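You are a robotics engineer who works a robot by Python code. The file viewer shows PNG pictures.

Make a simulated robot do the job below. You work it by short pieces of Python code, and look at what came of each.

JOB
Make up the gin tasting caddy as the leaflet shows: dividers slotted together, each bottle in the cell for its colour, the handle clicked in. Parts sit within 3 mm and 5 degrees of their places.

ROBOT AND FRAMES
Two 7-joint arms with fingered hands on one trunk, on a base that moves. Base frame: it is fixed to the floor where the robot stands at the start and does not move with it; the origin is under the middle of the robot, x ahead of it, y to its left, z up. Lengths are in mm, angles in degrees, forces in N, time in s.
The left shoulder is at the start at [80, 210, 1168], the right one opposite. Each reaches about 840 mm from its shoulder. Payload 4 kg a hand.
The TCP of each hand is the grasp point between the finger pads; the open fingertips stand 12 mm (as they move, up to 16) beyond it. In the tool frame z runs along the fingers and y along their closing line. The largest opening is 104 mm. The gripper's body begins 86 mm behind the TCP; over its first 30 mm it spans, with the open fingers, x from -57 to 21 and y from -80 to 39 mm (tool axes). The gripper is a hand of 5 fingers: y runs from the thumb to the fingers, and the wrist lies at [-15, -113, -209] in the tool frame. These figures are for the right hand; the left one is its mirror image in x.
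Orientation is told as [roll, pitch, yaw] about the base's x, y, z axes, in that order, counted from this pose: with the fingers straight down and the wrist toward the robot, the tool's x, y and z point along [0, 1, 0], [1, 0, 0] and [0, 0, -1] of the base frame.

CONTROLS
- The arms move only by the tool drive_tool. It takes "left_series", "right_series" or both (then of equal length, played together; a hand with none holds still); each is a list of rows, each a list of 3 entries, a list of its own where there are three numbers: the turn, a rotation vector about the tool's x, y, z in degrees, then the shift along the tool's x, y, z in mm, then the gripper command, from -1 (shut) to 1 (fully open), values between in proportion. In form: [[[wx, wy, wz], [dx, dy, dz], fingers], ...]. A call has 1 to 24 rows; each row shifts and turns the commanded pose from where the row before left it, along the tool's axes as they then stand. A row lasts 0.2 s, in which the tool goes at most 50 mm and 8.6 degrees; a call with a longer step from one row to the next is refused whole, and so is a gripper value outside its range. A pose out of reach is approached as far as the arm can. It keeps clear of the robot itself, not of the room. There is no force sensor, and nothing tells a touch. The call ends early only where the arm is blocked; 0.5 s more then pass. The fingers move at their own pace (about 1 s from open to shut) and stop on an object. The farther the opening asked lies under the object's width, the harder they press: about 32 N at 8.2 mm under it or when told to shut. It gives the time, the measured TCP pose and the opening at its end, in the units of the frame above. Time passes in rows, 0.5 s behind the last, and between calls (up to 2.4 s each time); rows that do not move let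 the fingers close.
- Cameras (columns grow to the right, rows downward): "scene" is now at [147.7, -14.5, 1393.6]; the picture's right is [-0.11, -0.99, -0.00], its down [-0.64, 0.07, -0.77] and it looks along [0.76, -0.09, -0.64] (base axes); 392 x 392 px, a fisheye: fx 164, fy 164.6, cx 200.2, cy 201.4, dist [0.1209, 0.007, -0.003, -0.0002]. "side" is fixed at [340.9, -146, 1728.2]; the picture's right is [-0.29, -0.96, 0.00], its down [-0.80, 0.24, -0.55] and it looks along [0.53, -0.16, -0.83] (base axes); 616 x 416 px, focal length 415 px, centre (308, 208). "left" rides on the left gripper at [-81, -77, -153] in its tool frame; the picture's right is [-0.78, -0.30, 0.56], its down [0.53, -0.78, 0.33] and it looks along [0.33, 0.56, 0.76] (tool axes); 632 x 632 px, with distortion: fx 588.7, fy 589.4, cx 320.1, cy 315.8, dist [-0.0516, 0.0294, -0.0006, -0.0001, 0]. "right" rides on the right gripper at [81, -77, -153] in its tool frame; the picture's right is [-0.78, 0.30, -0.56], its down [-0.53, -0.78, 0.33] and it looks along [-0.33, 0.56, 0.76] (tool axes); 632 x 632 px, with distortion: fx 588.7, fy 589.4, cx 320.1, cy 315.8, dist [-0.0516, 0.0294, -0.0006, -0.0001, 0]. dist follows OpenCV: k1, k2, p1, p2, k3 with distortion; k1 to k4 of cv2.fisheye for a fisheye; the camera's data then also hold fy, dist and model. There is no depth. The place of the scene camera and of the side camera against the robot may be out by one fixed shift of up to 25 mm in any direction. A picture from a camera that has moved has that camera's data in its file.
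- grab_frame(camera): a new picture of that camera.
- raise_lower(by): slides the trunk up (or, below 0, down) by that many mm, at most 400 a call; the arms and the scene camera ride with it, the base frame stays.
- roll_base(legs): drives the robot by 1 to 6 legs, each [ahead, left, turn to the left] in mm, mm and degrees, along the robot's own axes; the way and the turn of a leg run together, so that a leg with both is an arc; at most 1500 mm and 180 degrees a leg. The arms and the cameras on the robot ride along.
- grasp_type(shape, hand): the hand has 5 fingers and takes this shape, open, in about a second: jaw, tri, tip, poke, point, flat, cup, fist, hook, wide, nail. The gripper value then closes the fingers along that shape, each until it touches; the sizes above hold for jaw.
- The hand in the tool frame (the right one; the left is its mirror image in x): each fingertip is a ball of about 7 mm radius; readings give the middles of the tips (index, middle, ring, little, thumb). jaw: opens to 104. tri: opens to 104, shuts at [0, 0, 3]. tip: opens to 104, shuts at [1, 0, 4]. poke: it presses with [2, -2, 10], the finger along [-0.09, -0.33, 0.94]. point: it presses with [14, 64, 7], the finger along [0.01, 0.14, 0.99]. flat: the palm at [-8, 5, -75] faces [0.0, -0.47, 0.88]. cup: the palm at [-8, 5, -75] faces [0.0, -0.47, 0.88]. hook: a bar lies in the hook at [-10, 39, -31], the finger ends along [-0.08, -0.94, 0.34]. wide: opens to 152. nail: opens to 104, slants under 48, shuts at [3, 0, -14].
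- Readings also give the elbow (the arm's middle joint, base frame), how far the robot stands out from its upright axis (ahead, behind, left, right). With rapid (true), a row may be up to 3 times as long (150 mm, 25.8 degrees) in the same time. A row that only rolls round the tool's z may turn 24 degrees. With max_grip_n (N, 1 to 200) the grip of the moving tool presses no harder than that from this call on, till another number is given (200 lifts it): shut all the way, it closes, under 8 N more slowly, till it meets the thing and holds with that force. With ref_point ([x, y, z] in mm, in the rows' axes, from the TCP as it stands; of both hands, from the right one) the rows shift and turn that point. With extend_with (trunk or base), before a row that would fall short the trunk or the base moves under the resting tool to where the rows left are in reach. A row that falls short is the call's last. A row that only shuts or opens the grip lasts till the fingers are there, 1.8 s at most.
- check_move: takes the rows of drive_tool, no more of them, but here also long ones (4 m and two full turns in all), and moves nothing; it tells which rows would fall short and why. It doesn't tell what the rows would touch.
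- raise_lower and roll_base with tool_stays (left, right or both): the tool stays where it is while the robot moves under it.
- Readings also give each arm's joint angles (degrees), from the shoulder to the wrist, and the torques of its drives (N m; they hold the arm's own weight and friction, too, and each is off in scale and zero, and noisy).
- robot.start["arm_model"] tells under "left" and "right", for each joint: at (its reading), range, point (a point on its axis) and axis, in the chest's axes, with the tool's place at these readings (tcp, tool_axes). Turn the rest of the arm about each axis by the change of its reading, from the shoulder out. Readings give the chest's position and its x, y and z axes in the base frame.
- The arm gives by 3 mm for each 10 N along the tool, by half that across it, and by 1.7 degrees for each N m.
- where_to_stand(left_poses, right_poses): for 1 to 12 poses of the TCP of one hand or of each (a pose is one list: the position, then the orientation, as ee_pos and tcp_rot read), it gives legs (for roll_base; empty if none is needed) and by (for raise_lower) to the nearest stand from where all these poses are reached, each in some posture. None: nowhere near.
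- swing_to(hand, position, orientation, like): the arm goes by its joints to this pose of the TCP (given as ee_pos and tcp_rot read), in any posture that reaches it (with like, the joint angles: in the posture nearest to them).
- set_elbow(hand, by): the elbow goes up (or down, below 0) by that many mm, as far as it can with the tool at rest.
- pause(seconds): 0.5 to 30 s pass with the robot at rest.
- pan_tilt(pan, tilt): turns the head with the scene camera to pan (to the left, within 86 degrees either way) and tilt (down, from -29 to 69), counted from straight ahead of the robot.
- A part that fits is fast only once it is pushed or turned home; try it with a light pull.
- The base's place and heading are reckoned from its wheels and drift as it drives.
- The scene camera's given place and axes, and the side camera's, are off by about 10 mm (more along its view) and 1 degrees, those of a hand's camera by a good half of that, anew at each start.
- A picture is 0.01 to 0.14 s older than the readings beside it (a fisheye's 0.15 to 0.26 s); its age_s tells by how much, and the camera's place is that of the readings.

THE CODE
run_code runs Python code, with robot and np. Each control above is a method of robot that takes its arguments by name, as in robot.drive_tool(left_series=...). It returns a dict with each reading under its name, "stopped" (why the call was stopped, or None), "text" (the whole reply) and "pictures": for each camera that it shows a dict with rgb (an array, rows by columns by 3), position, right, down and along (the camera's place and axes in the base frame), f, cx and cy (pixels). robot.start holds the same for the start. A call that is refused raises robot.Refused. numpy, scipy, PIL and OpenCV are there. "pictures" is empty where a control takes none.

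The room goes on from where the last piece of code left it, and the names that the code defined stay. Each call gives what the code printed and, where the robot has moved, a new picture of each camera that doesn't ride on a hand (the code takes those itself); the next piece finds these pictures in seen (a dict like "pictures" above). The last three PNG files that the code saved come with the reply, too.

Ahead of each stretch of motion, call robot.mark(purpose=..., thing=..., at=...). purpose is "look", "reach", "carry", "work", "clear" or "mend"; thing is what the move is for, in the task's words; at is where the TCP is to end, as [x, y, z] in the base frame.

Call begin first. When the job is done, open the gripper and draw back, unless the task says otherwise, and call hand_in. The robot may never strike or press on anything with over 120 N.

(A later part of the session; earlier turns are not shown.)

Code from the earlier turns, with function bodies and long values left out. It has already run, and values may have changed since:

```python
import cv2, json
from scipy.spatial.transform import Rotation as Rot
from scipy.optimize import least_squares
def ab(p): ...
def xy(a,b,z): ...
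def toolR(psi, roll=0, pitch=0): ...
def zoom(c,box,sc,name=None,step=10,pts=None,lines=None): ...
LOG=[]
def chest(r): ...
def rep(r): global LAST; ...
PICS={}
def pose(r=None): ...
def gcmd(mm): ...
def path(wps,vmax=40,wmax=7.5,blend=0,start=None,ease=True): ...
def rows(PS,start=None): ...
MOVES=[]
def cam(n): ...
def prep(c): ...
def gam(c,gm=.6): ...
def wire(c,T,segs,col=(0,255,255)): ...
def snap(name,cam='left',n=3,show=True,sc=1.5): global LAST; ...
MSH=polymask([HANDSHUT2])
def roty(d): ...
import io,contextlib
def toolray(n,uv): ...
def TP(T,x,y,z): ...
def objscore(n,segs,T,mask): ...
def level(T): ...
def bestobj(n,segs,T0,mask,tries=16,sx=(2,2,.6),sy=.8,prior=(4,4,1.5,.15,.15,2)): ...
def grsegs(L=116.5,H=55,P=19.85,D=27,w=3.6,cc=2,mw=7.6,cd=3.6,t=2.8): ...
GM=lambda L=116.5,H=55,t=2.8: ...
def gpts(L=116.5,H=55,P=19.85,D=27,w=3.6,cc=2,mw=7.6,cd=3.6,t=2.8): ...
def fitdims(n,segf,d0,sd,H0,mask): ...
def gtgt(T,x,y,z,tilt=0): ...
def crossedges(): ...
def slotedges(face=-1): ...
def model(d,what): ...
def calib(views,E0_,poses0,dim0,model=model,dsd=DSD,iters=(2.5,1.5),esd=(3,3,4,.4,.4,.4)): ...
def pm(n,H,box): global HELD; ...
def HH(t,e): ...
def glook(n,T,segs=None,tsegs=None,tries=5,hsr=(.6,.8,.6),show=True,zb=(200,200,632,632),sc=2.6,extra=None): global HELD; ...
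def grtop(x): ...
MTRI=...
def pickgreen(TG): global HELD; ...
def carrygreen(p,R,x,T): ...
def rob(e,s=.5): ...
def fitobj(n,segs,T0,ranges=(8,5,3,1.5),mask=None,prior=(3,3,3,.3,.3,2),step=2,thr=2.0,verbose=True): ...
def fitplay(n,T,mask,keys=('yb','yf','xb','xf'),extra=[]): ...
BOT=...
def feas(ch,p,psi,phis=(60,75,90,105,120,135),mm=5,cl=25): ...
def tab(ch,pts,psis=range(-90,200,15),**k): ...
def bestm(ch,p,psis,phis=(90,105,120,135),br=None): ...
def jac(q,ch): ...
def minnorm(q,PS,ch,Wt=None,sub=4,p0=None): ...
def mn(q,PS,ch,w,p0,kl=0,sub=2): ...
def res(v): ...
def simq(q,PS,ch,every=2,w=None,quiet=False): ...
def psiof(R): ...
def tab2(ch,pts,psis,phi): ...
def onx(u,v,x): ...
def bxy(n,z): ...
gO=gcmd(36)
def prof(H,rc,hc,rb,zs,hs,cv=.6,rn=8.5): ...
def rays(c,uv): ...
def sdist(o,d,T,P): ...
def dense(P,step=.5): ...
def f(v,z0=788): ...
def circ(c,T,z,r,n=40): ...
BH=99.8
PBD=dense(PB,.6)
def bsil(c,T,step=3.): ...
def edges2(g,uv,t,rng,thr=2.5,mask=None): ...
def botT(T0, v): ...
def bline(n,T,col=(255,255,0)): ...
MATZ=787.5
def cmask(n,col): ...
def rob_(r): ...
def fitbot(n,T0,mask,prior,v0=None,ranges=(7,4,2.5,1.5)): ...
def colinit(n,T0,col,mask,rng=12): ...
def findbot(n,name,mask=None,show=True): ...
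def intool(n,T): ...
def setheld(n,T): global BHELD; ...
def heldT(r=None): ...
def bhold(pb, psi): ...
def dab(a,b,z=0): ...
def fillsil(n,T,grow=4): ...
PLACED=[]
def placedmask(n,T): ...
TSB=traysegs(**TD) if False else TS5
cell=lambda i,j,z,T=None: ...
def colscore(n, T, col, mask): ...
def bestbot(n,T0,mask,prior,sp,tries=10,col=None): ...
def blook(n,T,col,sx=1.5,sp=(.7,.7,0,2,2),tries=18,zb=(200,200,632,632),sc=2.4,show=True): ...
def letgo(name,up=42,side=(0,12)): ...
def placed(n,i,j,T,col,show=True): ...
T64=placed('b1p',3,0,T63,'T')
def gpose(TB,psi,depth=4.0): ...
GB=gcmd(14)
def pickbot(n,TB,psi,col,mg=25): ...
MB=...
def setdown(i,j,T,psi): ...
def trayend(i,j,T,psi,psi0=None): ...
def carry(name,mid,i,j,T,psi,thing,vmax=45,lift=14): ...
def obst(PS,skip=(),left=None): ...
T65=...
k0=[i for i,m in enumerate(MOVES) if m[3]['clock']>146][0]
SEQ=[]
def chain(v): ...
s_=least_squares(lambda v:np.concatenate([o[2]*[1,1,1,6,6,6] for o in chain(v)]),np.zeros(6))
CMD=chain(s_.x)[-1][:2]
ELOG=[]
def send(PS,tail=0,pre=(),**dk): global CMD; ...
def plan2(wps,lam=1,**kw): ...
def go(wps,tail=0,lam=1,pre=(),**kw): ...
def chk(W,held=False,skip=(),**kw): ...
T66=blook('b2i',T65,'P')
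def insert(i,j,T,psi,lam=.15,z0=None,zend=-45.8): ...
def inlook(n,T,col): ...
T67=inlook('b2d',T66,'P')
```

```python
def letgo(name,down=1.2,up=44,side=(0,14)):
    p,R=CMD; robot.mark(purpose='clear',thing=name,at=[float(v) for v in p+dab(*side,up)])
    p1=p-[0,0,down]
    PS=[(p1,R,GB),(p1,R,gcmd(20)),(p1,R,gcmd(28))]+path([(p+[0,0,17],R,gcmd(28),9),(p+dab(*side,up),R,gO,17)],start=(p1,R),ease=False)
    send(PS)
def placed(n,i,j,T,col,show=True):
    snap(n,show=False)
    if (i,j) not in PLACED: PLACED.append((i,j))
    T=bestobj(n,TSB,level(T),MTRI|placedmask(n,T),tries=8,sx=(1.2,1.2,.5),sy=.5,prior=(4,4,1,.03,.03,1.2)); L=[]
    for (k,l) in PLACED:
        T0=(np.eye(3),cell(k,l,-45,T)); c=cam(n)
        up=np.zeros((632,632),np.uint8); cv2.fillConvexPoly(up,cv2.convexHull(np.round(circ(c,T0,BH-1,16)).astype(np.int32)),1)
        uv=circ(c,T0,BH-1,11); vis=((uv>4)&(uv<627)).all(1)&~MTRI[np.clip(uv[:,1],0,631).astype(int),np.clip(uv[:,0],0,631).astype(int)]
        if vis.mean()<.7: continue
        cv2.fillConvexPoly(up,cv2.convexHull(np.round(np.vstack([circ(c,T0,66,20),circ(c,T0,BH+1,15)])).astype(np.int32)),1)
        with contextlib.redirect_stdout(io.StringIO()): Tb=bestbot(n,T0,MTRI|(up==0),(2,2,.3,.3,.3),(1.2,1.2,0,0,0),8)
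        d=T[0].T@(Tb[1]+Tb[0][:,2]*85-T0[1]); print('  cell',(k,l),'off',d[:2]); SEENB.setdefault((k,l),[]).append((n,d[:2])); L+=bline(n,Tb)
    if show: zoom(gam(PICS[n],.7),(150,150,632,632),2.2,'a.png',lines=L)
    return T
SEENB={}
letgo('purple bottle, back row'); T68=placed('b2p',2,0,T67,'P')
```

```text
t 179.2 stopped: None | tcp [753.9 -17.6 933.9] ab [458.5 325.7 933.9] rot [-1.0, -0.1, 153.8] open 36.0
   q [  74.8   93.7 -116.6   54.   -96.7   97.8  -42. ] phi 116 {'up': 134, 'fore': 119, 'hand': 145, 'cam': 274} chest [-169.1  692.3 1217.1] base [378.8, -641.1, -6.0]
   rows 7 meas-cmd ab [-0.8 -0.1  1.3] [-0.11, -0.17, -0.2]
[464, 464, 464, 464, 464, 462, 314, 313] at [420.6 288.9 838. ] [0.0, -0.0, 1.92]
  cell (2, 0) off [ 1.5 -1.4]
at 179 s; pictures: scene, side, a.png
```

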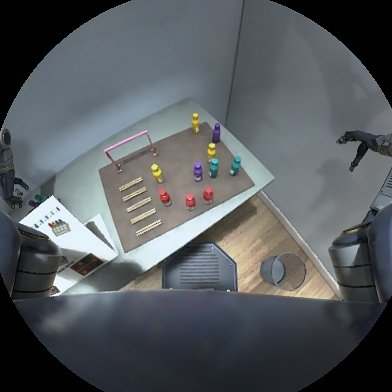

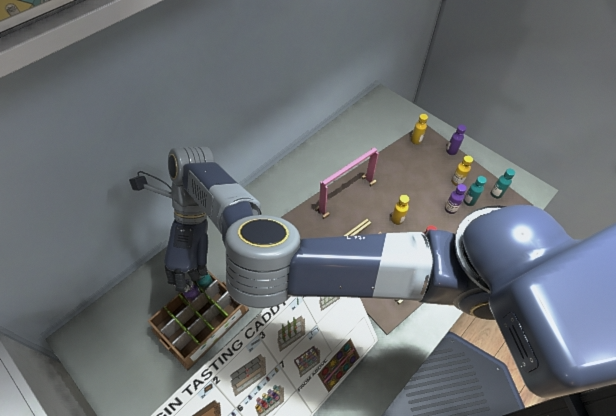

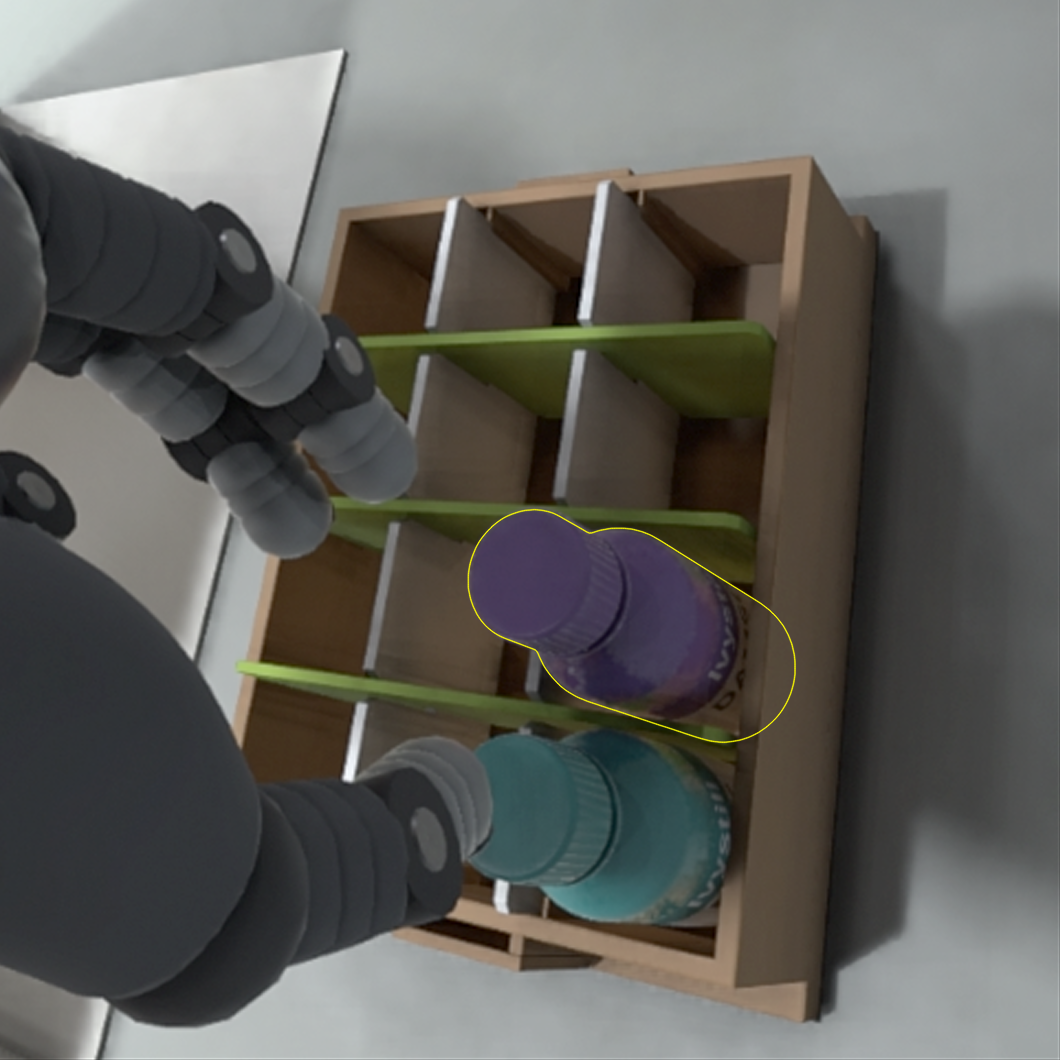

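```python
def insert(i,j,T,psi,zend=-46.2):
    z0=(T[0].T@(heldT()[1]-T[1]))[2]; e=CMD[0]-pose()[0]; e[2]=0
    def w(z,k,v): p,R=bhold(cell(i,j,z,T),psi); return (p+k*e,R,GB,v)
    go([w(min(z0-1,12.5),.8,3),w(-4,.6,6),w(-39,.25,12),w(zend,.25,5)],lam=1,ease=False,tail=0)
def reach(n,name,mid,psi,thing,vmax=46,hz=930):
    W=[(xy(a,b,z),toolR(s),gO) for a,b,z,s in mid]+[(bxy(name,hz),toolR(psi),gO,32)]
    kw=dict(blend=.6,vmax=vmax,wmax=8.3,tail=1)
    if not chk(W,**kw): return None
    robot.mark(purpose='reach',thing=thing,at=[float(v) for v in bxy(name,884)])
    go(W,**kw); snap(n,show=False); T=findbot(n,name,show=False)
    zoom(gam(PICS[n],.7),(132,132,632,632),2,'a.png',lines=bline(n,T)); return T
TB=reach('b3','Y3',[(405,590,955,75),(300,770,950,30)],20,'yellow bottle for the back row')
```

```text
16 rows; every row is in reach {'m': 14, 'up': 131, 'fore': 119, 'hand': 83, 'cam': 213, 'dq': 10, 'j4': 60} {}
t 183.4 stopped: None | tcp [ 817.8 -541.8  931.1] ab [260.2 815.2 931.1] rot [-0.2, 0.0, 49.0] open 36.1
   q [  22.5   95.2 -112.5  109.8 -115.    97.1  -34.9] phi 108 {'up': 144, 'fore': 161, 'hand': 207, 'cam': 340} chest [-170.2  694.2 1220.7] base [378.8, -641.1, -6.0]
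   rows 16 meas-cmd ab [-0.8 -2.8  1.1] [-0.13, -0.15, 0.0]
   camera reading differs by [ 1.7 -2.1 -0.9]
  bottle fit [85, 85, 85, 85, 84, 84] of 111 v [-0.4, 0.6, 0.6, 0.1, -0.0]
Y3 at [259.8 815.4 788.1] off [-3.2  1.4]
at 183 s; pictures: scene, side, a.png
```

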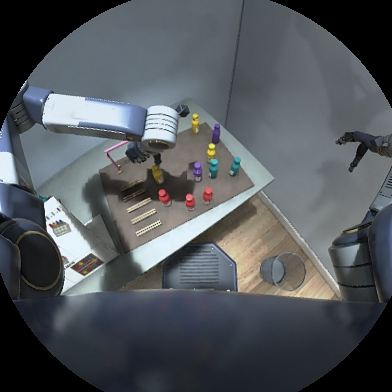

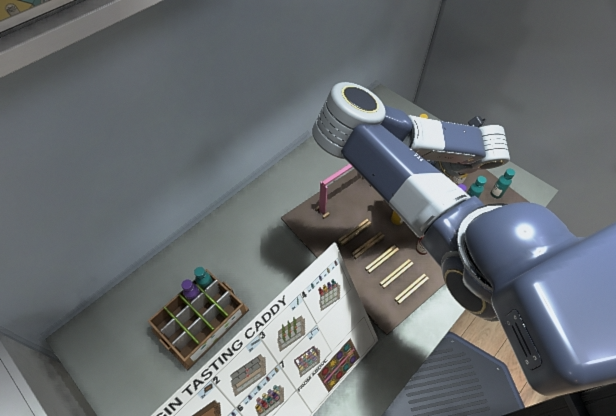

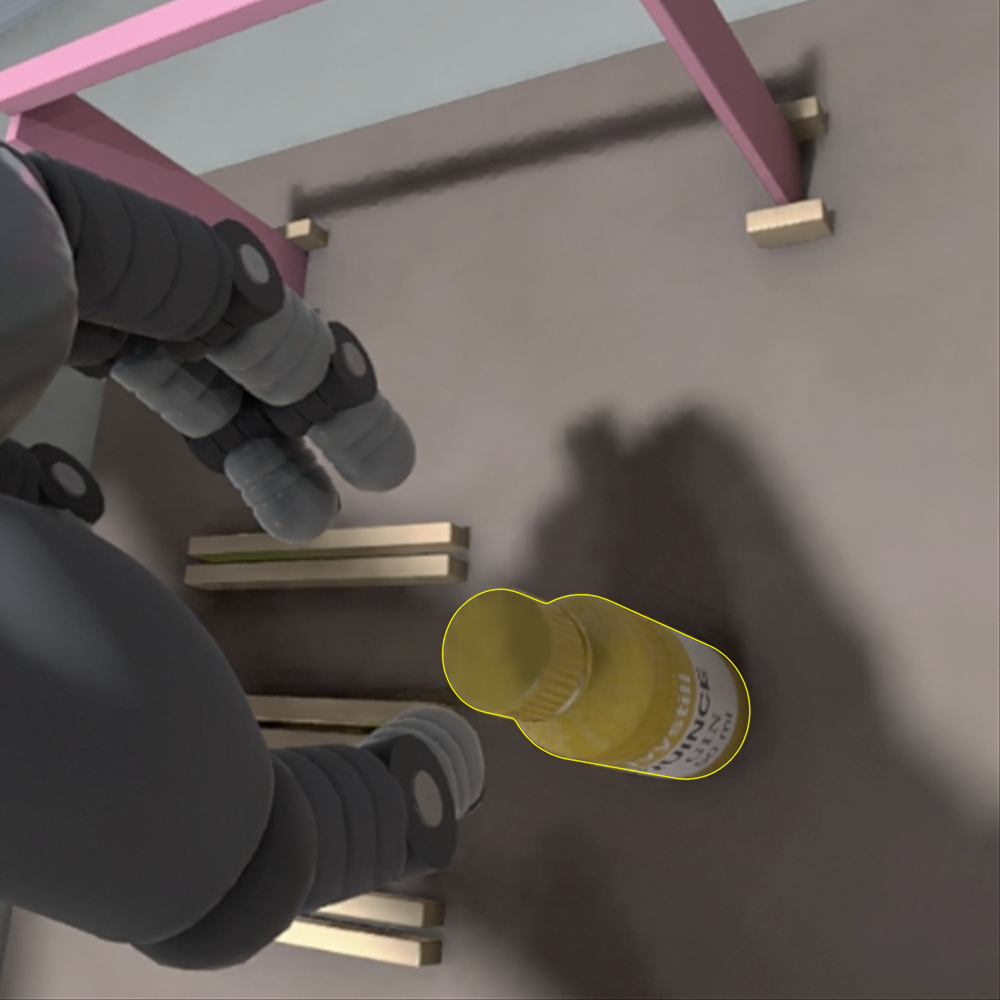

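```python
def gpose(TB,psi,depth=4.0):
    Rg=toolR(psi); return TB[1]+[0,0,BH]-Rg@np.array([-.8,.8,-depth]),Rg
def pickbot(n,TB,psi,col,mg=25):
    G,Rg=gpose(TB,psi)
    go([(G+[0,0,20],Rg,gO,17),(G,Rg,gcmd(32),11)],ease=False,tail=0)
    send([],pre=[GB],max_grip_n=mg); print('  tips',[LAST['left_fingertips'][i] for i in (0,1,4)])
    snap(n,show=False); T=bestbot(n,TB,MB,(2.5,2.5,.7,2,2),(1.2,1.2,0,.8,.8),10,col); setheld(n,T); a_,b_=intool(n,T); print('  in tool',a_,b_)
    zoom(gam(PICS[n],.6),(200,280,520,560),3,'b.png',lines=bline(n,T))
    tp=LAST['left_fingertips']; return np.abs(a_-[-1.5,1.5,-4]).max()<3.5 and np.abs(b_[:2]).max()<6 and 24<(tp[0][1]+tp[1][1])/2-tp[4][1]<34
ok=pickbot('b3c',TB,20,'Y'); print(ok)
```

```text
t 184.6 stopped: None | tcp [ 815.2 -541.1  883.9] ab [258.3 813.3 883.9] rot [-0.2, 0.0, 49.0] open 31.1
   q [  20.5   89.6 -118.9  106.7 -120.6   93.5  -31.7] phi 108 {'up': 127, 'fore': 141, 'hand': 207, 'cam': 336} chest [-170.2  694.4 1220.7] base [378.8, -641.1, -6.0]
   rows 4 meas-cmd ab [-0.5 -1.6 -0. ] [-0.13, -0.15, 0.0]
t 185.9 stopped: None | tcp [ 815.  -540.9  883.9] ab [258.2 813.  883.9] rot [-0.2, 0.0, 49.0] open 16.6
   q [  20.5   89.6 -118.9  106.7 -120.6   93.5  -31.7] phi 108 {'up': 127, 'fore': 141, 'hand': 207, 'cam': 336} chest [-170.1  694.3 1220.7] base [378.8, -641.1, -6.0]
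   rows 1 meas-cmd ab [-0.6 -1.9 -0. ] [-0.13, -0.15, 0.0]
  tips [[-9.2, 14.7, 3.8], [10.4, 14.3, 2.5], [-0.2, -14.7, 1.7]]
   camera reading differs by [ 1.1 -1.8 -0.2]
  bottle fit [90, 90, 89, 89, 82, 36, 31, 31] of 128 v [-0.7, 0.2, 2.1, 0.7, 1.3]
  in tool [-1.3  0.6 -6.3] [ 1.5  0.3 93.5]
True
at 186 s; pictures: scene, side, b.png
```

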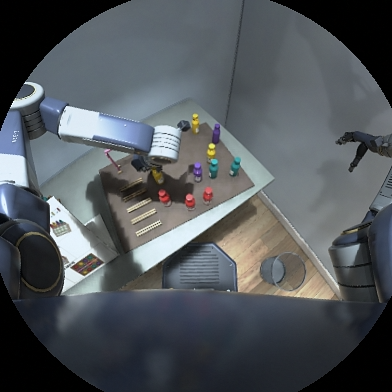

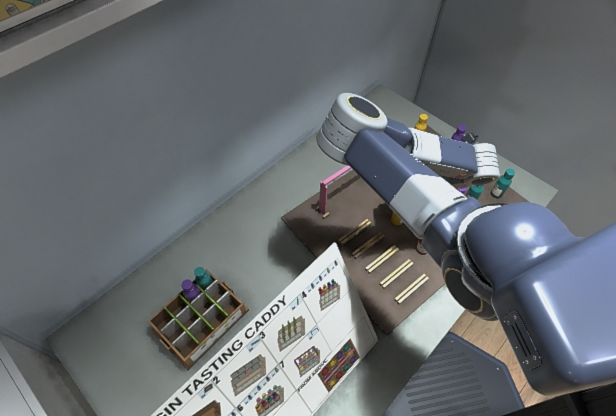

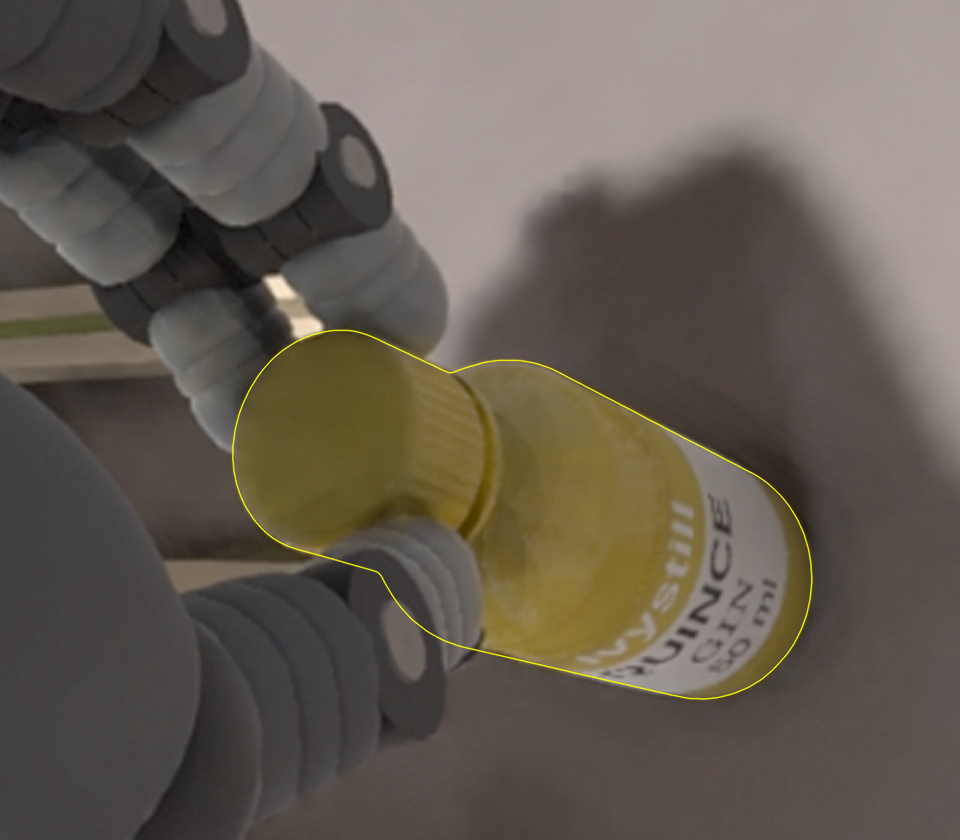

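```python
def fitbot(n,T0,mask,prior,v0=None,ranges=(7,4,2.5,1.5)):
    c=cam(n); g=prep(PICS[n]); v=np.zeros(6); v[:5]=0 if v0 is None else v0; prior=np.r_[prior,.25]
    for rg in ranges:
        uv,t=bsil(c,botT(T0,v)); m,ok,off,b,vis=edges2(g,uv,t,rg,mask=mask); o,d=rays(c,m[ok])
        s=least_squares(lambda v:np.r_[rob_((sdist(o,d,botT(T0,v),PBD).min(1)-v[5])/(.12+.06*rg)),v/prior],v,x_scale=np.minimum(prior,1),max_nfev=15); v=s.x
    uv,t=bsil(c,botT(T0,v)); m,ok,off,b,vis=edges2(g,uv,t,1.5,mask=mask)
    return botT(T0,v),v,float((np.sqrt(np.minimum(b,12)/12)*np.exp(-.5*(off/.8)**2))[ok].sum())-.5*float(((v/prior)**2).sum()),int(vis.sum()),None
def findbot(n,name,mask=None,show=True):
    mask=MTRI if mask is None else mask
    T=colinit(n,(np.eye(3),bxy(name,MATZ)),name[0],mask); T=bestbot(n,T,mask,(3,3,.3,.2,.2),(.8,.8,0,0,0),6); print(name,'at',ab(T[1]),'off',ab(T[1])[:2]-np.array(BOT[name])); return T
def pickbot(n,TB,psi,col,mg=25):
    G,Rg=gpose(TB,psi)
    go([(G+[0,0,20],Rg,gO,17),(G,Rg,gcmd(32),11)],ease=False,tail=0)
    send([],pre=[GB],max_grip_n=mg); print('  tips',[LAST['left_fingertips'][i] for i in (0,1,4)])
    snap(n,show=False); T=bestbot(n,(TB[0],TB[1]+[0,0,.3]),MB,(2.5,2.5,.3,2,2),(1.2,1.2,0,.8,.8),10,col); setheld(n,T); a_,b_=intool(n,T); print('  in tool',a_,b_)
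    zoom(gam(PICS[n],.6),(200,280,520,560),2,'b.png',lines=bline(n,T))
    tp=LAST['left_fingertips']; return np.abs(a_-[-1.5,1.5,-4]).max()<3.5 and np.abs(b_[:2]).max()<6 and 24<(tp[0][1]+tp[1][1])/2-tp[4][1]<34
def blook(n,T,col,sx=1.5,sp=(.7,.7,0,2,2),tries=16,zb=(200,200,632,632),sc=2.4,show=True):
    snap(n,show=False)
    TBh=bestbot(n,heldT(),MB,(1.5,1.5,.3,4,4),sp,tries,col); setheld(n,TBh)
    T=bestobj(n,TSB,level(T),MSH|MB|fillsil(n,TBh)|placedmask(n,T),tries=12,sx=(sx,sx,.5),sy=.5,prior=(4,4,1,.03,.03,1.2))
    inT=lambda q:T[0].T@(q-T[1]); print('  bottom',inT(TBh[1]),'cap',inT(TBh[1]+TBh[0][:,2]*BH),'in tool',*intool(n,TBh)); print('  tips',[LAST['left_fingertips'][i] for i in (0,1,4)])
    if show: zoom(gam(PICS[n],.7),zb,sc,'a.png',lines=wire(cam(n),T,TSB)+bline(n,TBh))
    return T
T=bestbot('b3c',(TB[0],np.r_[TB[1][:2],787.8]),MB,(2.5,2.5,.3,2,2),(1.2,1.2,0,.8,.8),10,'Y'); setheld('b3c',T); print(intool('b3c',T))
def trayend(i,j,T,psi):
    if i==3: return [bhold(cell(3,j,34,T)+dab(0,55),psi-4)+(GB,),bhold(cell(3,j,16,T),psi)+(GB,25)]
    return [bhold(cell(3,j,73,T)+dab(0,42),psi-(10+(3-i)*3))+(GB,),bhold(cell(i,j,72,T)+dab(-1,2),psi-2)+(GB,),bhold(cell(i,j,16,T)+dab(-1.5,-.5),psi)+(GB,22)]
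if carry('Y3',[(305,745,850,38),(385,600,880,70)],1,0,T68,125,'yellow bottle, back row'):
    T69=blook('b3h',T68,'Y')
```

```text
bottle fit [85, 74, 70, 70, 70, 69, 56, 34] of 127 v [-0.4, 2.2, 0.0, -0.1, 1.5, -0.1]
(array([-0.2,  2.4, -3.8]), array([ 2. ,  0.8, 95.9]))
20 rows; every row is in reach {'m': 16, 'up': 131, 'fore': 133, 'hand': 70, 'cam': 207, 'dq': 9, 'j4': 47} {'handle': 44, 'R1': 65, 'P3': 123}
t 191.2 stopped: None | tcp [728.3  34.2 951.2] ab [461.2 268.  951.2] rot [-1.3, -0.9, 153.9] open 17.5
   q [  77.6   93.3 -114.8   47.1 -100.8   96.9  -51.2] phi 114 {'up': 135, 'fore': 121, 'hand': 145, 'cam': 278} chest [-169.4  691.8 1219. ] base [378.8, -641.1, -6.0]
   rows 20 meas-cmd ab [ 1.4 -1.1  1.3] [0.04, -0.06, -0.11]
  bottle fit [90, 89, 84, 84, 84, 82, 47, 37] of 126 v [1.7, -0.6, -0.0, -0.7, -0.2, 0.1]
[238, 238, 238, 238, 238, 238, 238, 237] at [421.5 289.4 838.4] [-0.0, 0.0, 1.98]
  bottom [-19.8  40.2  16.4] cap [-21.   40.5 116.2] in tool [-0.4  0.7 -3.8] [ 2.8 -1.8 95.9]
  tips [[-9.3, 14.0, 4.8], [9.2, 12.8, 2.2], [-0.1, -15.8, 1.3]]
at 191 s; pictures: scene, side, a.png
```

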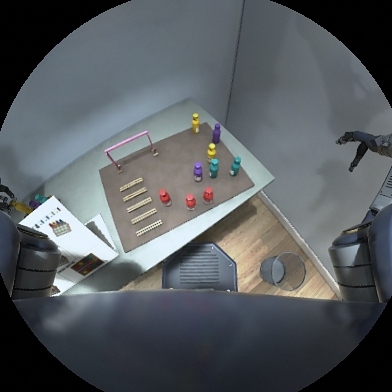

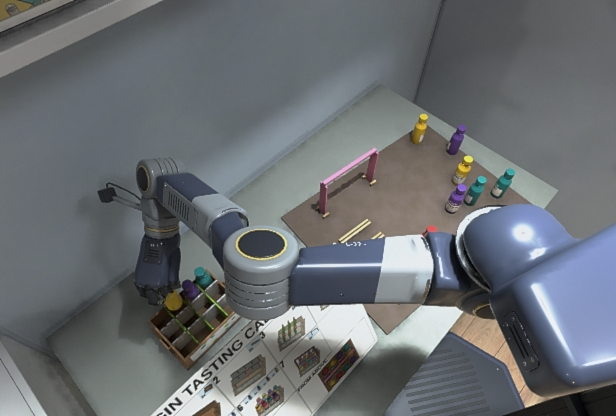

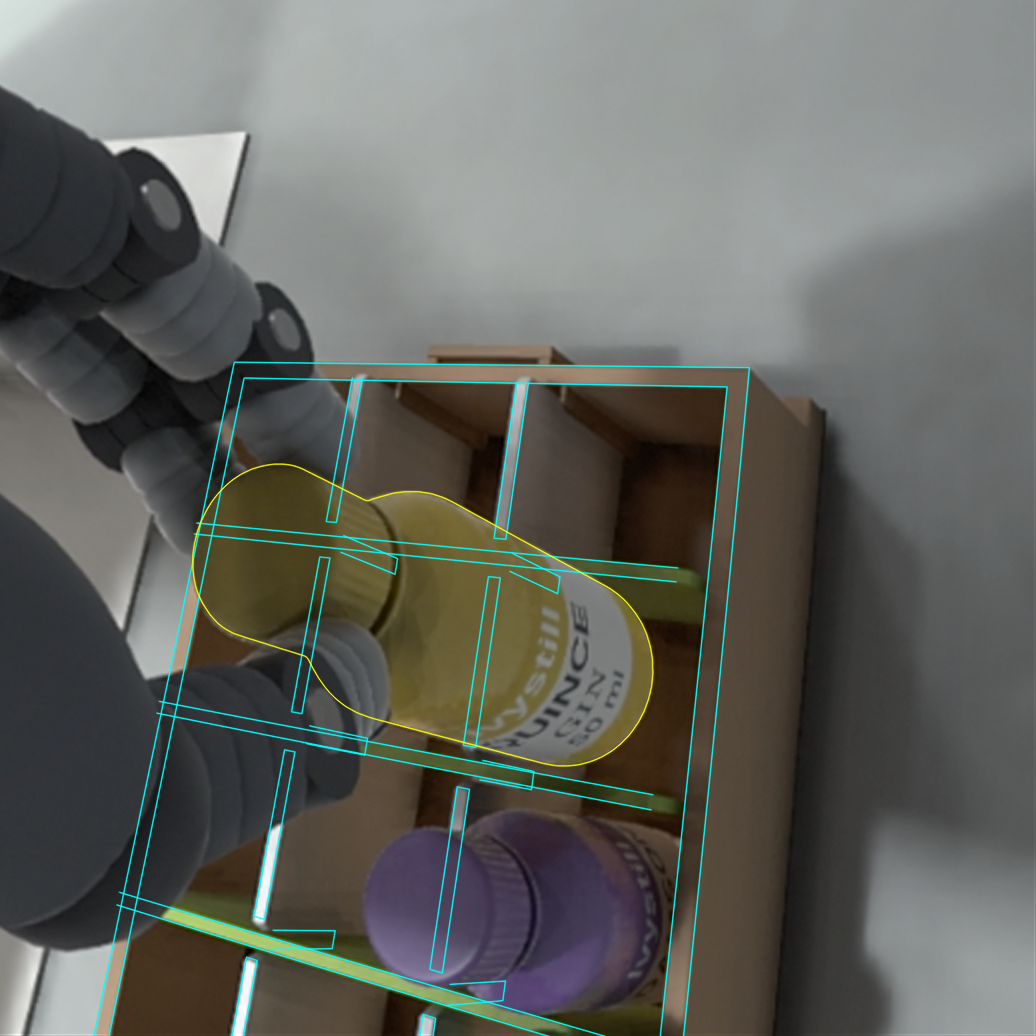

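```python
def inlook(n,T,col):
    snap(n,show=False); Th=heldT(); c=cam(n)
    up=np.zeros((632,632),np.uint8); cv2.fillConvexPoly(up,cv2.convexHull(np.round(np.vstack([circ(c,Th,58,22),circ(c,Th,BH+1,16)])).astype(np.int32)),1)
    T=bestobj(n,TSB,level(T),MSH|MB|fillsil(n,Th,6)|placedmask(n,T),tries=8,sx=(1.2,1.2,.5),sy=.5,prior=(2,2,.7,.03,.03,.6))
    Tb,v,sc,nv,_=fitbot(n,Th,MB|(up==0),(1,1,.5,1,1),ranges=(3,2,1.5)); inT=lambda q:T[0].T@(q-T[1])
    print('  expected bottom',inT(Th[1]),'shift in grip',np.round(v,1).tolist(),'score',round(sc),'of',nv); print('  tips',[LAST['left_fingertips'][i] for i in (0,1,4)],LAST['left_joint torques'])
    zoom(gam(PICS[n],.7),(200,200,632,632),2,'b.png',lines=bline(n,Th))
    return T,inT(Th[1]),(np.abs(v[:5]).max()<1.8 and sc>.35*nv and abs(inT(Th[1])[2]+45)<2.5)
def put(n,i,j,T,psi,col,thing):
    insert(i,j,T,psi); T,b,ok=inlook(n+'d',T,col)
    if not ok: print('NOT RELEASED'); return T
    letgo(thing,down=float(np.clip(b[2]+45.8,0,2.5))); return placed(n+'p',i,j,T,col)
T70=put('b3',1,0,T69,125,'Y','yellow bottle, back row')
```

```text
t 193.6 stopped: None | tcp [727.2  33.8 888.2] ab [460.  267.8 888.2] rot [-1.8, -1.1, 153.9] open 15.0
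   q [  75.9   86.4 -117.5   43.4 -103.1   91.4  -48.8] phi 115 {'up': 99, 'fore': 82, 'hand': 157, 'cam': 272} chest [-169.4  691.8 1219. ] base [378.8, -641.1, -6.0]
   rows 9 meas-cmd ab [-0.5 -1.3  0.1] [-0.17, -0.29, -0.12]
[132, 132, 131, 130, 129, 102, 102, 98] at [421.7 289.6 838.7] [-0.0, -0.0, 2.07]
  expected bottom [-20.5  39.4 -46. ] shift in grip [0.2, 0.3, -0.0, -0.3, 0.2, 0.0] score 52 of 75
  tips [[-9.3, 14.0, 4.8], [9.1, 13.0, 4.3], [0.5, -17.3, 2.3]] [-0.6, 16.24, 1.99, -1.89, -0.84, 0.57, 0.02]
t 196.0 stopped: None | tcp [733.6  21.6 930.4] ab [459.7 281.6 930.4] rot [-1.8, -1.2, 153.9] open 36.5
   q [  77.    91.7 -115.8   49.  -101.1   95.9  -47.5] phi 114 {'up': 127, 'fore': 110, 'hand': 145, 'cam': 273} chest [-169.6  691.8 1219. ] base [378.8, -641.1, -6.0]
   rows 7 meas-cmd ab [-0.9 -1.5 -1.7] [-0.12, -0.2, -0.12]
   camera reading differs by [ 0.7 -0.3  1.9]
[231, 231, 231, 230, 230, 230, 229, 229] at [421.6 289.6 838. ] [0.0, 0.0, 2.02]
  cell (1, 0) off [-2.8  2.4]
at 196 s; pictures: scene, side, b.png, a.png
```

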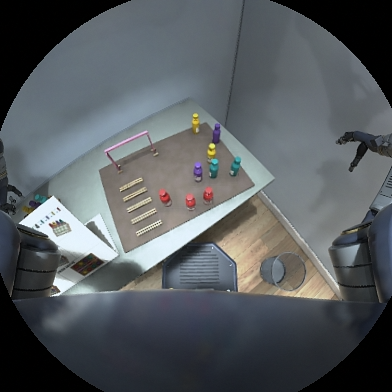

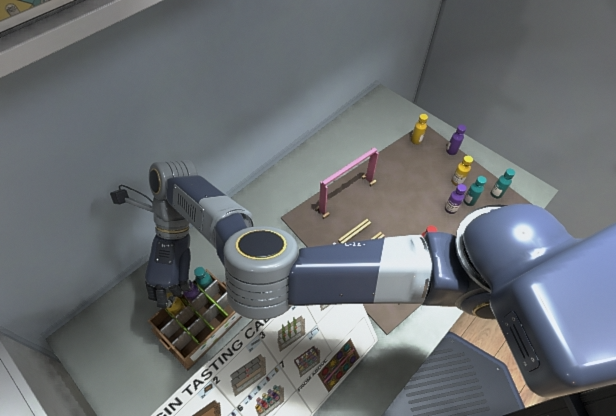

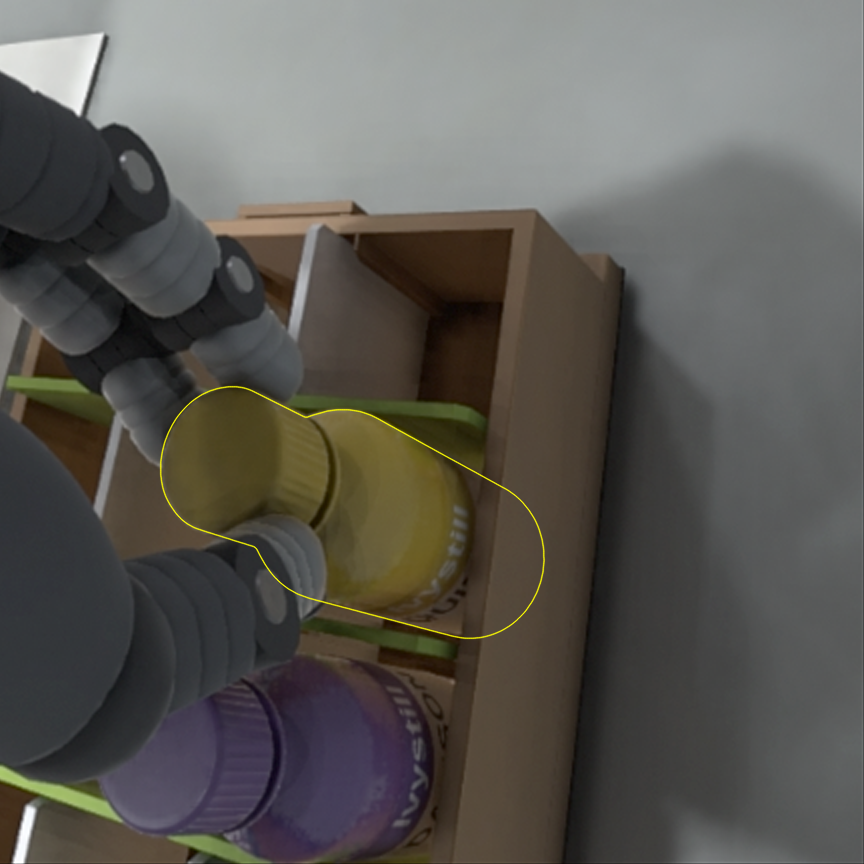

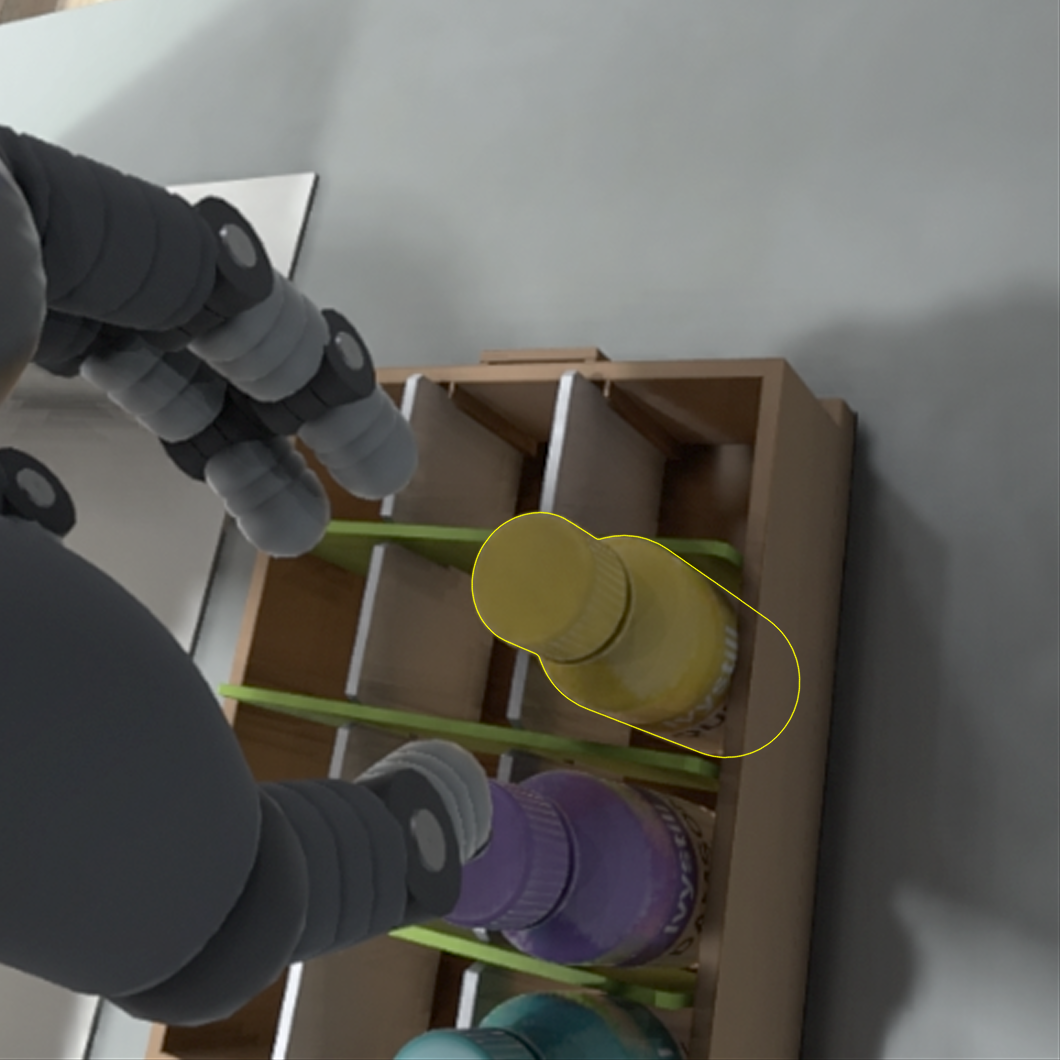

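```python
def capobs(n,T,i,j,v0,mask):
    c=cam(n); T0=(np.eye(3),cell(i,j,-45,T)+T[0]@np.r_[v0,0])
    up=np.zeros((632,632),np.uint8); cv2.fillConvexPoly(up,cv2.convexHull(np.round(np.vstack([circ(c,T0,62,20),circ(c,T0,BH+1,15)])).astype(np.int32)),1); M_=mask|(up==0)
    with contextlib.redirect_stdout(io.StringIO()): Tb=bestbot(n,T0,M_,(2,2,1.5,.3,.3),(1,1,0,0,0),8)
    uv,t=bsil(c,Tb,2.); m,ok,off,b,vis=edges2(prep(PICS[n]),uv,t,1.5,mask=M_); o,d=rays(c,m[ok])
    print(n,(i,j),ok.sum(),'of',vis.sum(),T[0].T@(Tb[1]+Tb[0][:,2]*85-cell(i,j,40,T)),'cam',np.round(T[0].T@(o-cell(i,j,55,T))))
    return T[0].T@(o-cell(i,j,-45,T)),d@T[0]
def joint(OB):
    def f(v): return np.r_[np.concatenate([rob_((sdist(o/v[3],d,(np.eye(3),v[:3]/v[3]),PBD).min(1))/.25) for o,d in OB]),(v[3]-1)/.03]
    s=least_squares(f,[0,0,0,1.],x_scale=[1,1,1,.01]); print('  x,y,dz,scale',np.round(s.x,3).tolist(),'cap top',round(-45+s.x[2]+BH*s.x[3],2),'sd',np.round(np.sqrt(np.diag(np.linalg.inv(s.jac.T@s.jac))),3).tolist()); return s.x
TPIC=dict(b1p=T64,b2h=T65,b2i=T66,b2d=T67,b2p=T68,b3h=T69,b3p=T70)
TPIC['b3d']=bestobj('b3d',TSB,level(T70),MSH|MB|placedmask('b3d',T70),tries=4,sx=(.5,.5,.5),sy=.2,prior=(2,2,.7,.03,.03,.6))
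mk=lambda n: MTRI if n[-1]=='p' else (MB|MSH)
OBt=[capobs(n,TPIC[n],3,0,(-1.7,2.1),mk(n)) for n in ('b1p','b2h','b2i','b2d','b2p')]; joint(OBt)
OBp=[capobs(n,TPIC[n],2,0,(1.5,-1.4),mk(n)) for n in ('b2p','b3h','b3d','b3p')]; joint(OBp)
```

```text
[131, 131, 131, 131] at [421.5 289.5 838.2] [-0.0, -0.0, 2.12]
b1p (3, 0) 111 of 114 [-1.9  1.9 -0.9] cam [ 68.  88. 185.]
b2h (3, 0) 113 of 115 [-1.2  1.9 -0.3] cam [-16. 116. 207.]
b2i (3, 0) 112 of 116 [-1.2  1.6 -0.6] cam [-17. 105. 204.]
b2d (3, 0) 53 of 53 [-2.   3.4  0.4] cam [-18. 104. 147.]
b2p (3, 0) 89 of 92 [-1.2  1.8  0.2] cam [ -3. 103. 191.]
  x,y,dz,scale [-1.247, 2.6, 1.374, 0.997] cap top 55.87 sd [0.018, 0.051, 0.246, 0.002]
b2p (2, 0) 108 of 110 [ 1.4 -1.5 -0.2] cam [ 37. 103. 191.]
b3h (2, 0) 113 of 114 [ 1.5 -1.5 -0.4] cam [-19. 107. 207.]
b3d (2, 0) 16 of 16 [ 1.6 -1.2 -0.1] cam [-17. 105. 146.]
b3p (2, 0) 82 of 86 [ 1.7 -1.7  0.1] cam [ -4. 105. 189.]
  x,y,dz,scale [1.494, -1.193, 0.778, 0.995] cap top 55.08 sd [0.02, 0.086, 0.309, 0.002]
at 196 s; pictures: none, as the robot has not moved
```

```python
def capz(n,T,T0,mask,prior=(2,2,5,1,1)):
    c=cam(n); up=np.zeros((632,632),np.uint8); cv2.fillConvexPoly(up,cv2.convexHull(np.round(np.vstack([circ(c,T0,58,21),circ(c,T0,BH+1,15)])).astype(np.int32)),1); M_=mask|(up==0)
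    Tb=fitbot(n,T0,M_,prior,ranges=(3,2,1.5))[0]
    uv,t=bsil(c,Tb,1.5); m,ok,off,b,vis=edges2(prep(PICS[n]),uv,t,1.5,mask=M_); o,d=rays(c,m[ok]); pr=np.array(prior)
    s=least_squares(lambda v:np.r_[rob_(sdist(o,d,botT(Tb,v),PBD).min(1)/.2),v/pr],np.zeros(5)); Tb=botT(Tb,s.x)
    print(n,'cap top: tray',T[0].T@(Tb[1]+Tb[0][:,2]*BH-T[1]) if T is not None else '','world z',round((Tb[1]+Tb[0][:,2]*BH)[2],1),'tool',intool(n,Tb)[0],'n',ok.sum())
def heldat(n,k):
    p,R=pose(PICS[n]['read']); return np.eye(3),p+R@np.array(k)-[0,0,BH]
for n in ('b3',): capz(n,None,(np.eye(3),xy(259.8,815.4,788)),MTRI,(2,2,5,.2,.2))
capz('b3c',None,heldat('b3c',(-1,1,-5)),MB)
for n in ('b3h','b3d'): capz(n,TPIC[n],heldat(n,(-.8,.5,-5)),MB)
capz('b3p',T70,(np.eye(3),cell(1,0,-45,T70)+T70[0]@[-2.8,2.4,0]),MTRI,(2,2,5,.2,.2))
print()
capz('b2',None,(np.eye(3),xy(420.3,645.4,787)),MTRI,(2,2,5,.2,.2))
for n in ('b2h','b2i','b2d'): capz(n,TPIC[n],heldat(n,(-2.4,1.5,-4)),MB)
capz('b2p',T68,(np.eye(3),cell(2,0,-45,T68)+T68[0]@[1.5,-1.4,0]),MTRI,(2,2,5,.2,.2))
```

```text
b3 cap top: tray  world z 887.8 tool [ 1.5 -0.3 42.8] n 137
b3c cap top: tray  world z 887.9 tool [ 0.1  1.9 -4.1] n 146
b3h cap top: tray [-20.4  42.6 118.9] world z 957.3 tool [-2.  -0.9 -6.5] n 141
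b3d cap top: tray [-20.4  41.   56.1] world z 894.3 tool [-1.6 -0.7 -5.7] n 140
b3p cap top: tray [-23.  42.  54.] world z 892.1 tool [-10.7  11.4  39.9] n 158

b2 cap top: tray  world z 886.2 tool [ 2.4  0.2 50.3] n 136
b2h cap top: tray [ 19.3  46.1 118.9] world z 956.4 tool [-2.6  1.6 -3.6] n 143
b2i cap top: tray [ 20.1  40.7 112.4] world z 950.4 tool [-2.3  1.2 -4.2] n 133
b2d cap top: tray [19.8 36.3 51.4] world z 889.7 tool [-0.5  3.6 -0.4] n 146
b2p cap top: tray [21.6 38.6 54.7] world z 892.7 tool [-9.6 12.8 41.2] n 155
at 196 s; pictures: none, as the robot has not moved
```

```python
TBy=(np.eye(3),cell(1,0,-45,T70)+T70[0]@[-2.8,2.2,0])
robot.mark(purpose='mend',thing='yellow bottle, back row: centre it in its cell',at=[float(v) for v in gpose(TBy,125)[0]])
G,Rg=gpose(TBy,125)
go([(G+[0,0,20],Rg,gcmd(32),15),(G,Rg,gcmd(31),10)],ease=False,tail=0,lam=.7)
send([],pre=[GB]); print('  tips',[LAST['left_fingertips'][i] for i in (0,1,4)])
n='b3m'; snap(n,show=False); c=cam(n)
def upmask(c,Th):
    up=np.zeros((632,632),np.uint8); cv2.fillConvexPoly(up,cv2.convexHull(np.round(np.vstack([circ(c,Th,58,22),circ(c,Th,BH+1,16)])).astype(np.int32)),1); return up==0
PLACED.remove((1,0))
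T71=bestobj(n,TSB,level(T70),MSH|MB|fillsil(n,TBy,8)|placedmask(n,T70),tries=8,sx=(1.2,1.2,.5),sy=.3,prior=(2,2,.7,.03,.03,.4))
TBy=(np.eye(3),cell(1,0,-45,T71)+T71[0]@[-2.6,2.1,0])
Tb=bestbot(n,TBy,MB|upmask(c,TBy),(2.5,2.5,.3,1.5,1.5),(1,1,0,.6,.6),10); inT=lambda q:T71[0].T@(q-T71[1]); print('bottom',inT(Tb[1]),'cap',inT(Tb[1]+Tb[0][:,2]*BH),intool(n,Tb))
zoom(gam(PICS[n],.7),(200,200,632,632),2.2,'a.png',lines=bline(n,Tb))
```

```text
t 197.1 stopped: None | tcp [727.5  38.  888. ] ab [462.3 264.3 888. ] rot [0.0, 0.0, 153.8] open 29.7
   q [  75.    85.9 -117.1   39.9 -101.7   91.4  -52.3] phi 114 {'up': 96, 'fore': 82, 'hand': 161, 'cam': 277} chest [-169.3  691.8 1219. ] base [378.8, -641.1, -6.0]
   rows 4 meas-cmd ab [-0.7 -2.5 -1. ] [0.0, 0.0, -0.2]
t 198.4 stopped: None | tcp [727.4  38.  888.2] ab [462.3 264.2 888.2] rot [-0.1, 0.0, 153.8] open 16.4
   q [  75.    85.9 -117.1   39.9 -101.7   91.4  -52.3] phi 114 {'up': 96, 'fore': 82, 'hand': 161, 'cam': 277} chest [-169.4  691.8 1219. ] base [378.8, -641.1, -6.0]
   rows 1 meas-cmd ab [-0.8 -2.6 -0.8] [0.09, -0.04, -0.2]
  tips [[-8.1, 14.9, 3.1], [8.9, 15.1, 3.4], [-0.1, -14.5, 2.0]]
   camera reading differs by [ 1.7 -0.7 -0.1]
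[115, 114, 114, 114, 111, 109, 107, 73] at [421.8 289.1 838.5] [-0.0, 0.0, 1.95]
  bottle fit [54, 53, 52, 49, 47, 47, 47, 47] of 79 v [-1.4, 0.9, 0.0, -2.2, 0.4, -0.0]
bottom [-21.4  39.  -44.9] cap [-24.3  41.6  54.8] (array([-0.6,  1.4, -5.2]), array([ 3.2,  0.5, 94.6]))
at 198 s; pictures: scene, side, a.png
```

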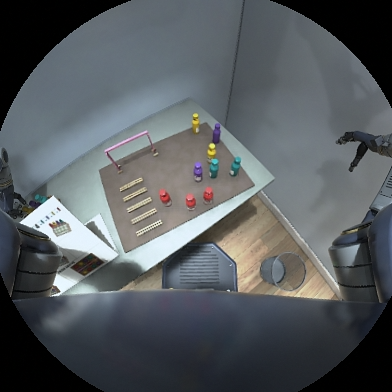

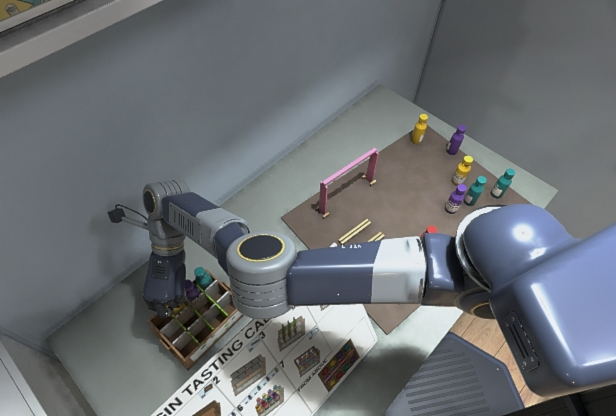

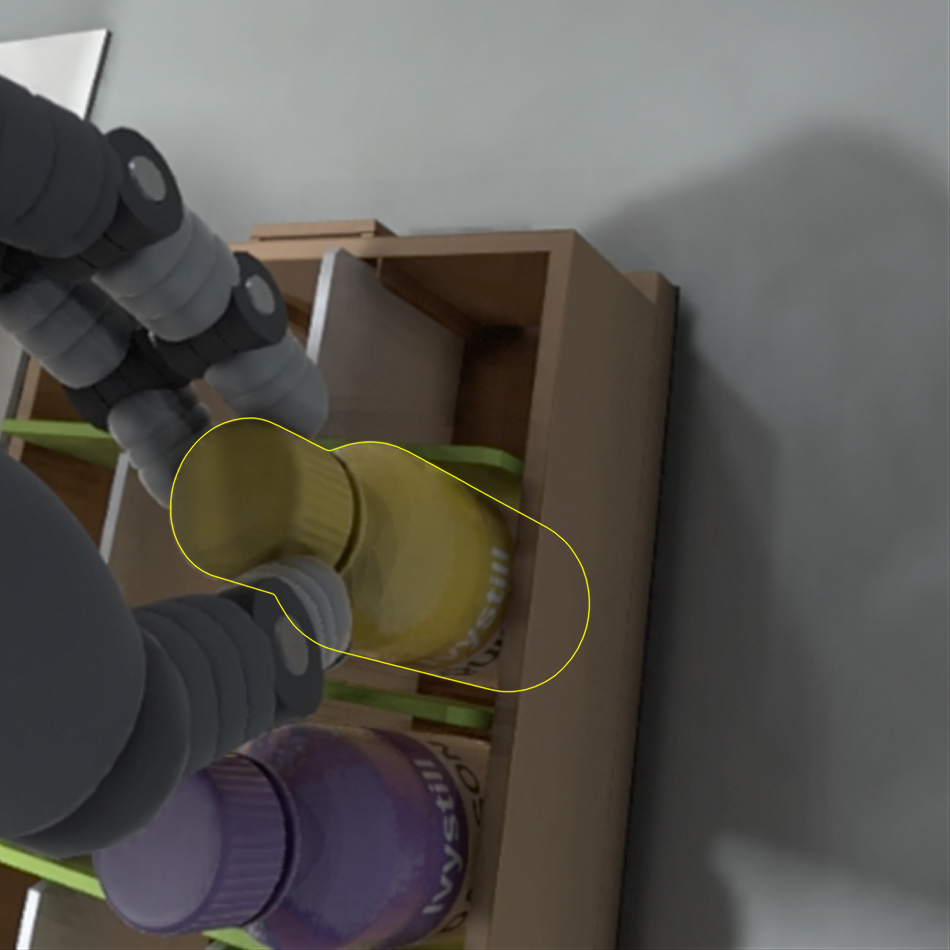

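```python
cap=Tb[1]+Tb[0][:,2]*BH; bot=TP(T71,-21.8,39.9,-45); ax=(cap-bot)/np.linalg.norm(cap-bot); k=np.cross([0,0,1.],ax)
setheld(n,(Rot.from_rotvec(k).as_matrix(),cap-ax*BH))
go([(pose()[0]+[0,0,2],CMD[1],GB,3),bhold(cell(1,0,-42,T71),125)+(GB,4),bhold(cell(1,0,-48,T71),125)+(GB,3)],lam=.3,ease=False,tail=0)
T72,b,ok=inlook('b3n',T71,'Y')
```

```text
t 199.6 stopped: None | tcp [729.8  33.4 887.6] ab [462.1 269.4 887.6] rot [-1.4, -0.7, 153.9] open 16.0
   q [  75.3   86.2 -117.5   42.5 -102.5   91.2  -49.3] phi 115 {'up': 99, 'fore': 82, 'hand': 159, 'cam': 274} chest [-170.1  692.6 1219.6] base [378.8, -641.1, -6.0]
   rows 4 meas-cmd ab [ 0.4 -1.   1.9] [-0.18, 0.19, -0.11]
   camera reading differs by [1.9 0.1 0.4]
[129, 129, 128, 128, 128, 97, 96, 86] at [422.7 289.8 838.4] [-0.0, -0.0, 2.06]
  expected bottom [-19.7  40.3 -45.2] shift in grip [0.3, -0.1, -0.1, -0.8, 0.8, -0.1] score 52 of 76
  tips [[-8.5, 14.4, 4.2], [8.8, 13.6, 4.3], [0.4, -15.6, 2.3]] [-0.78, 14.67, 1.87, -1.63, -0.39, 0.29, 0.07]
at 200 s; pictures: scene, side, b.png
```

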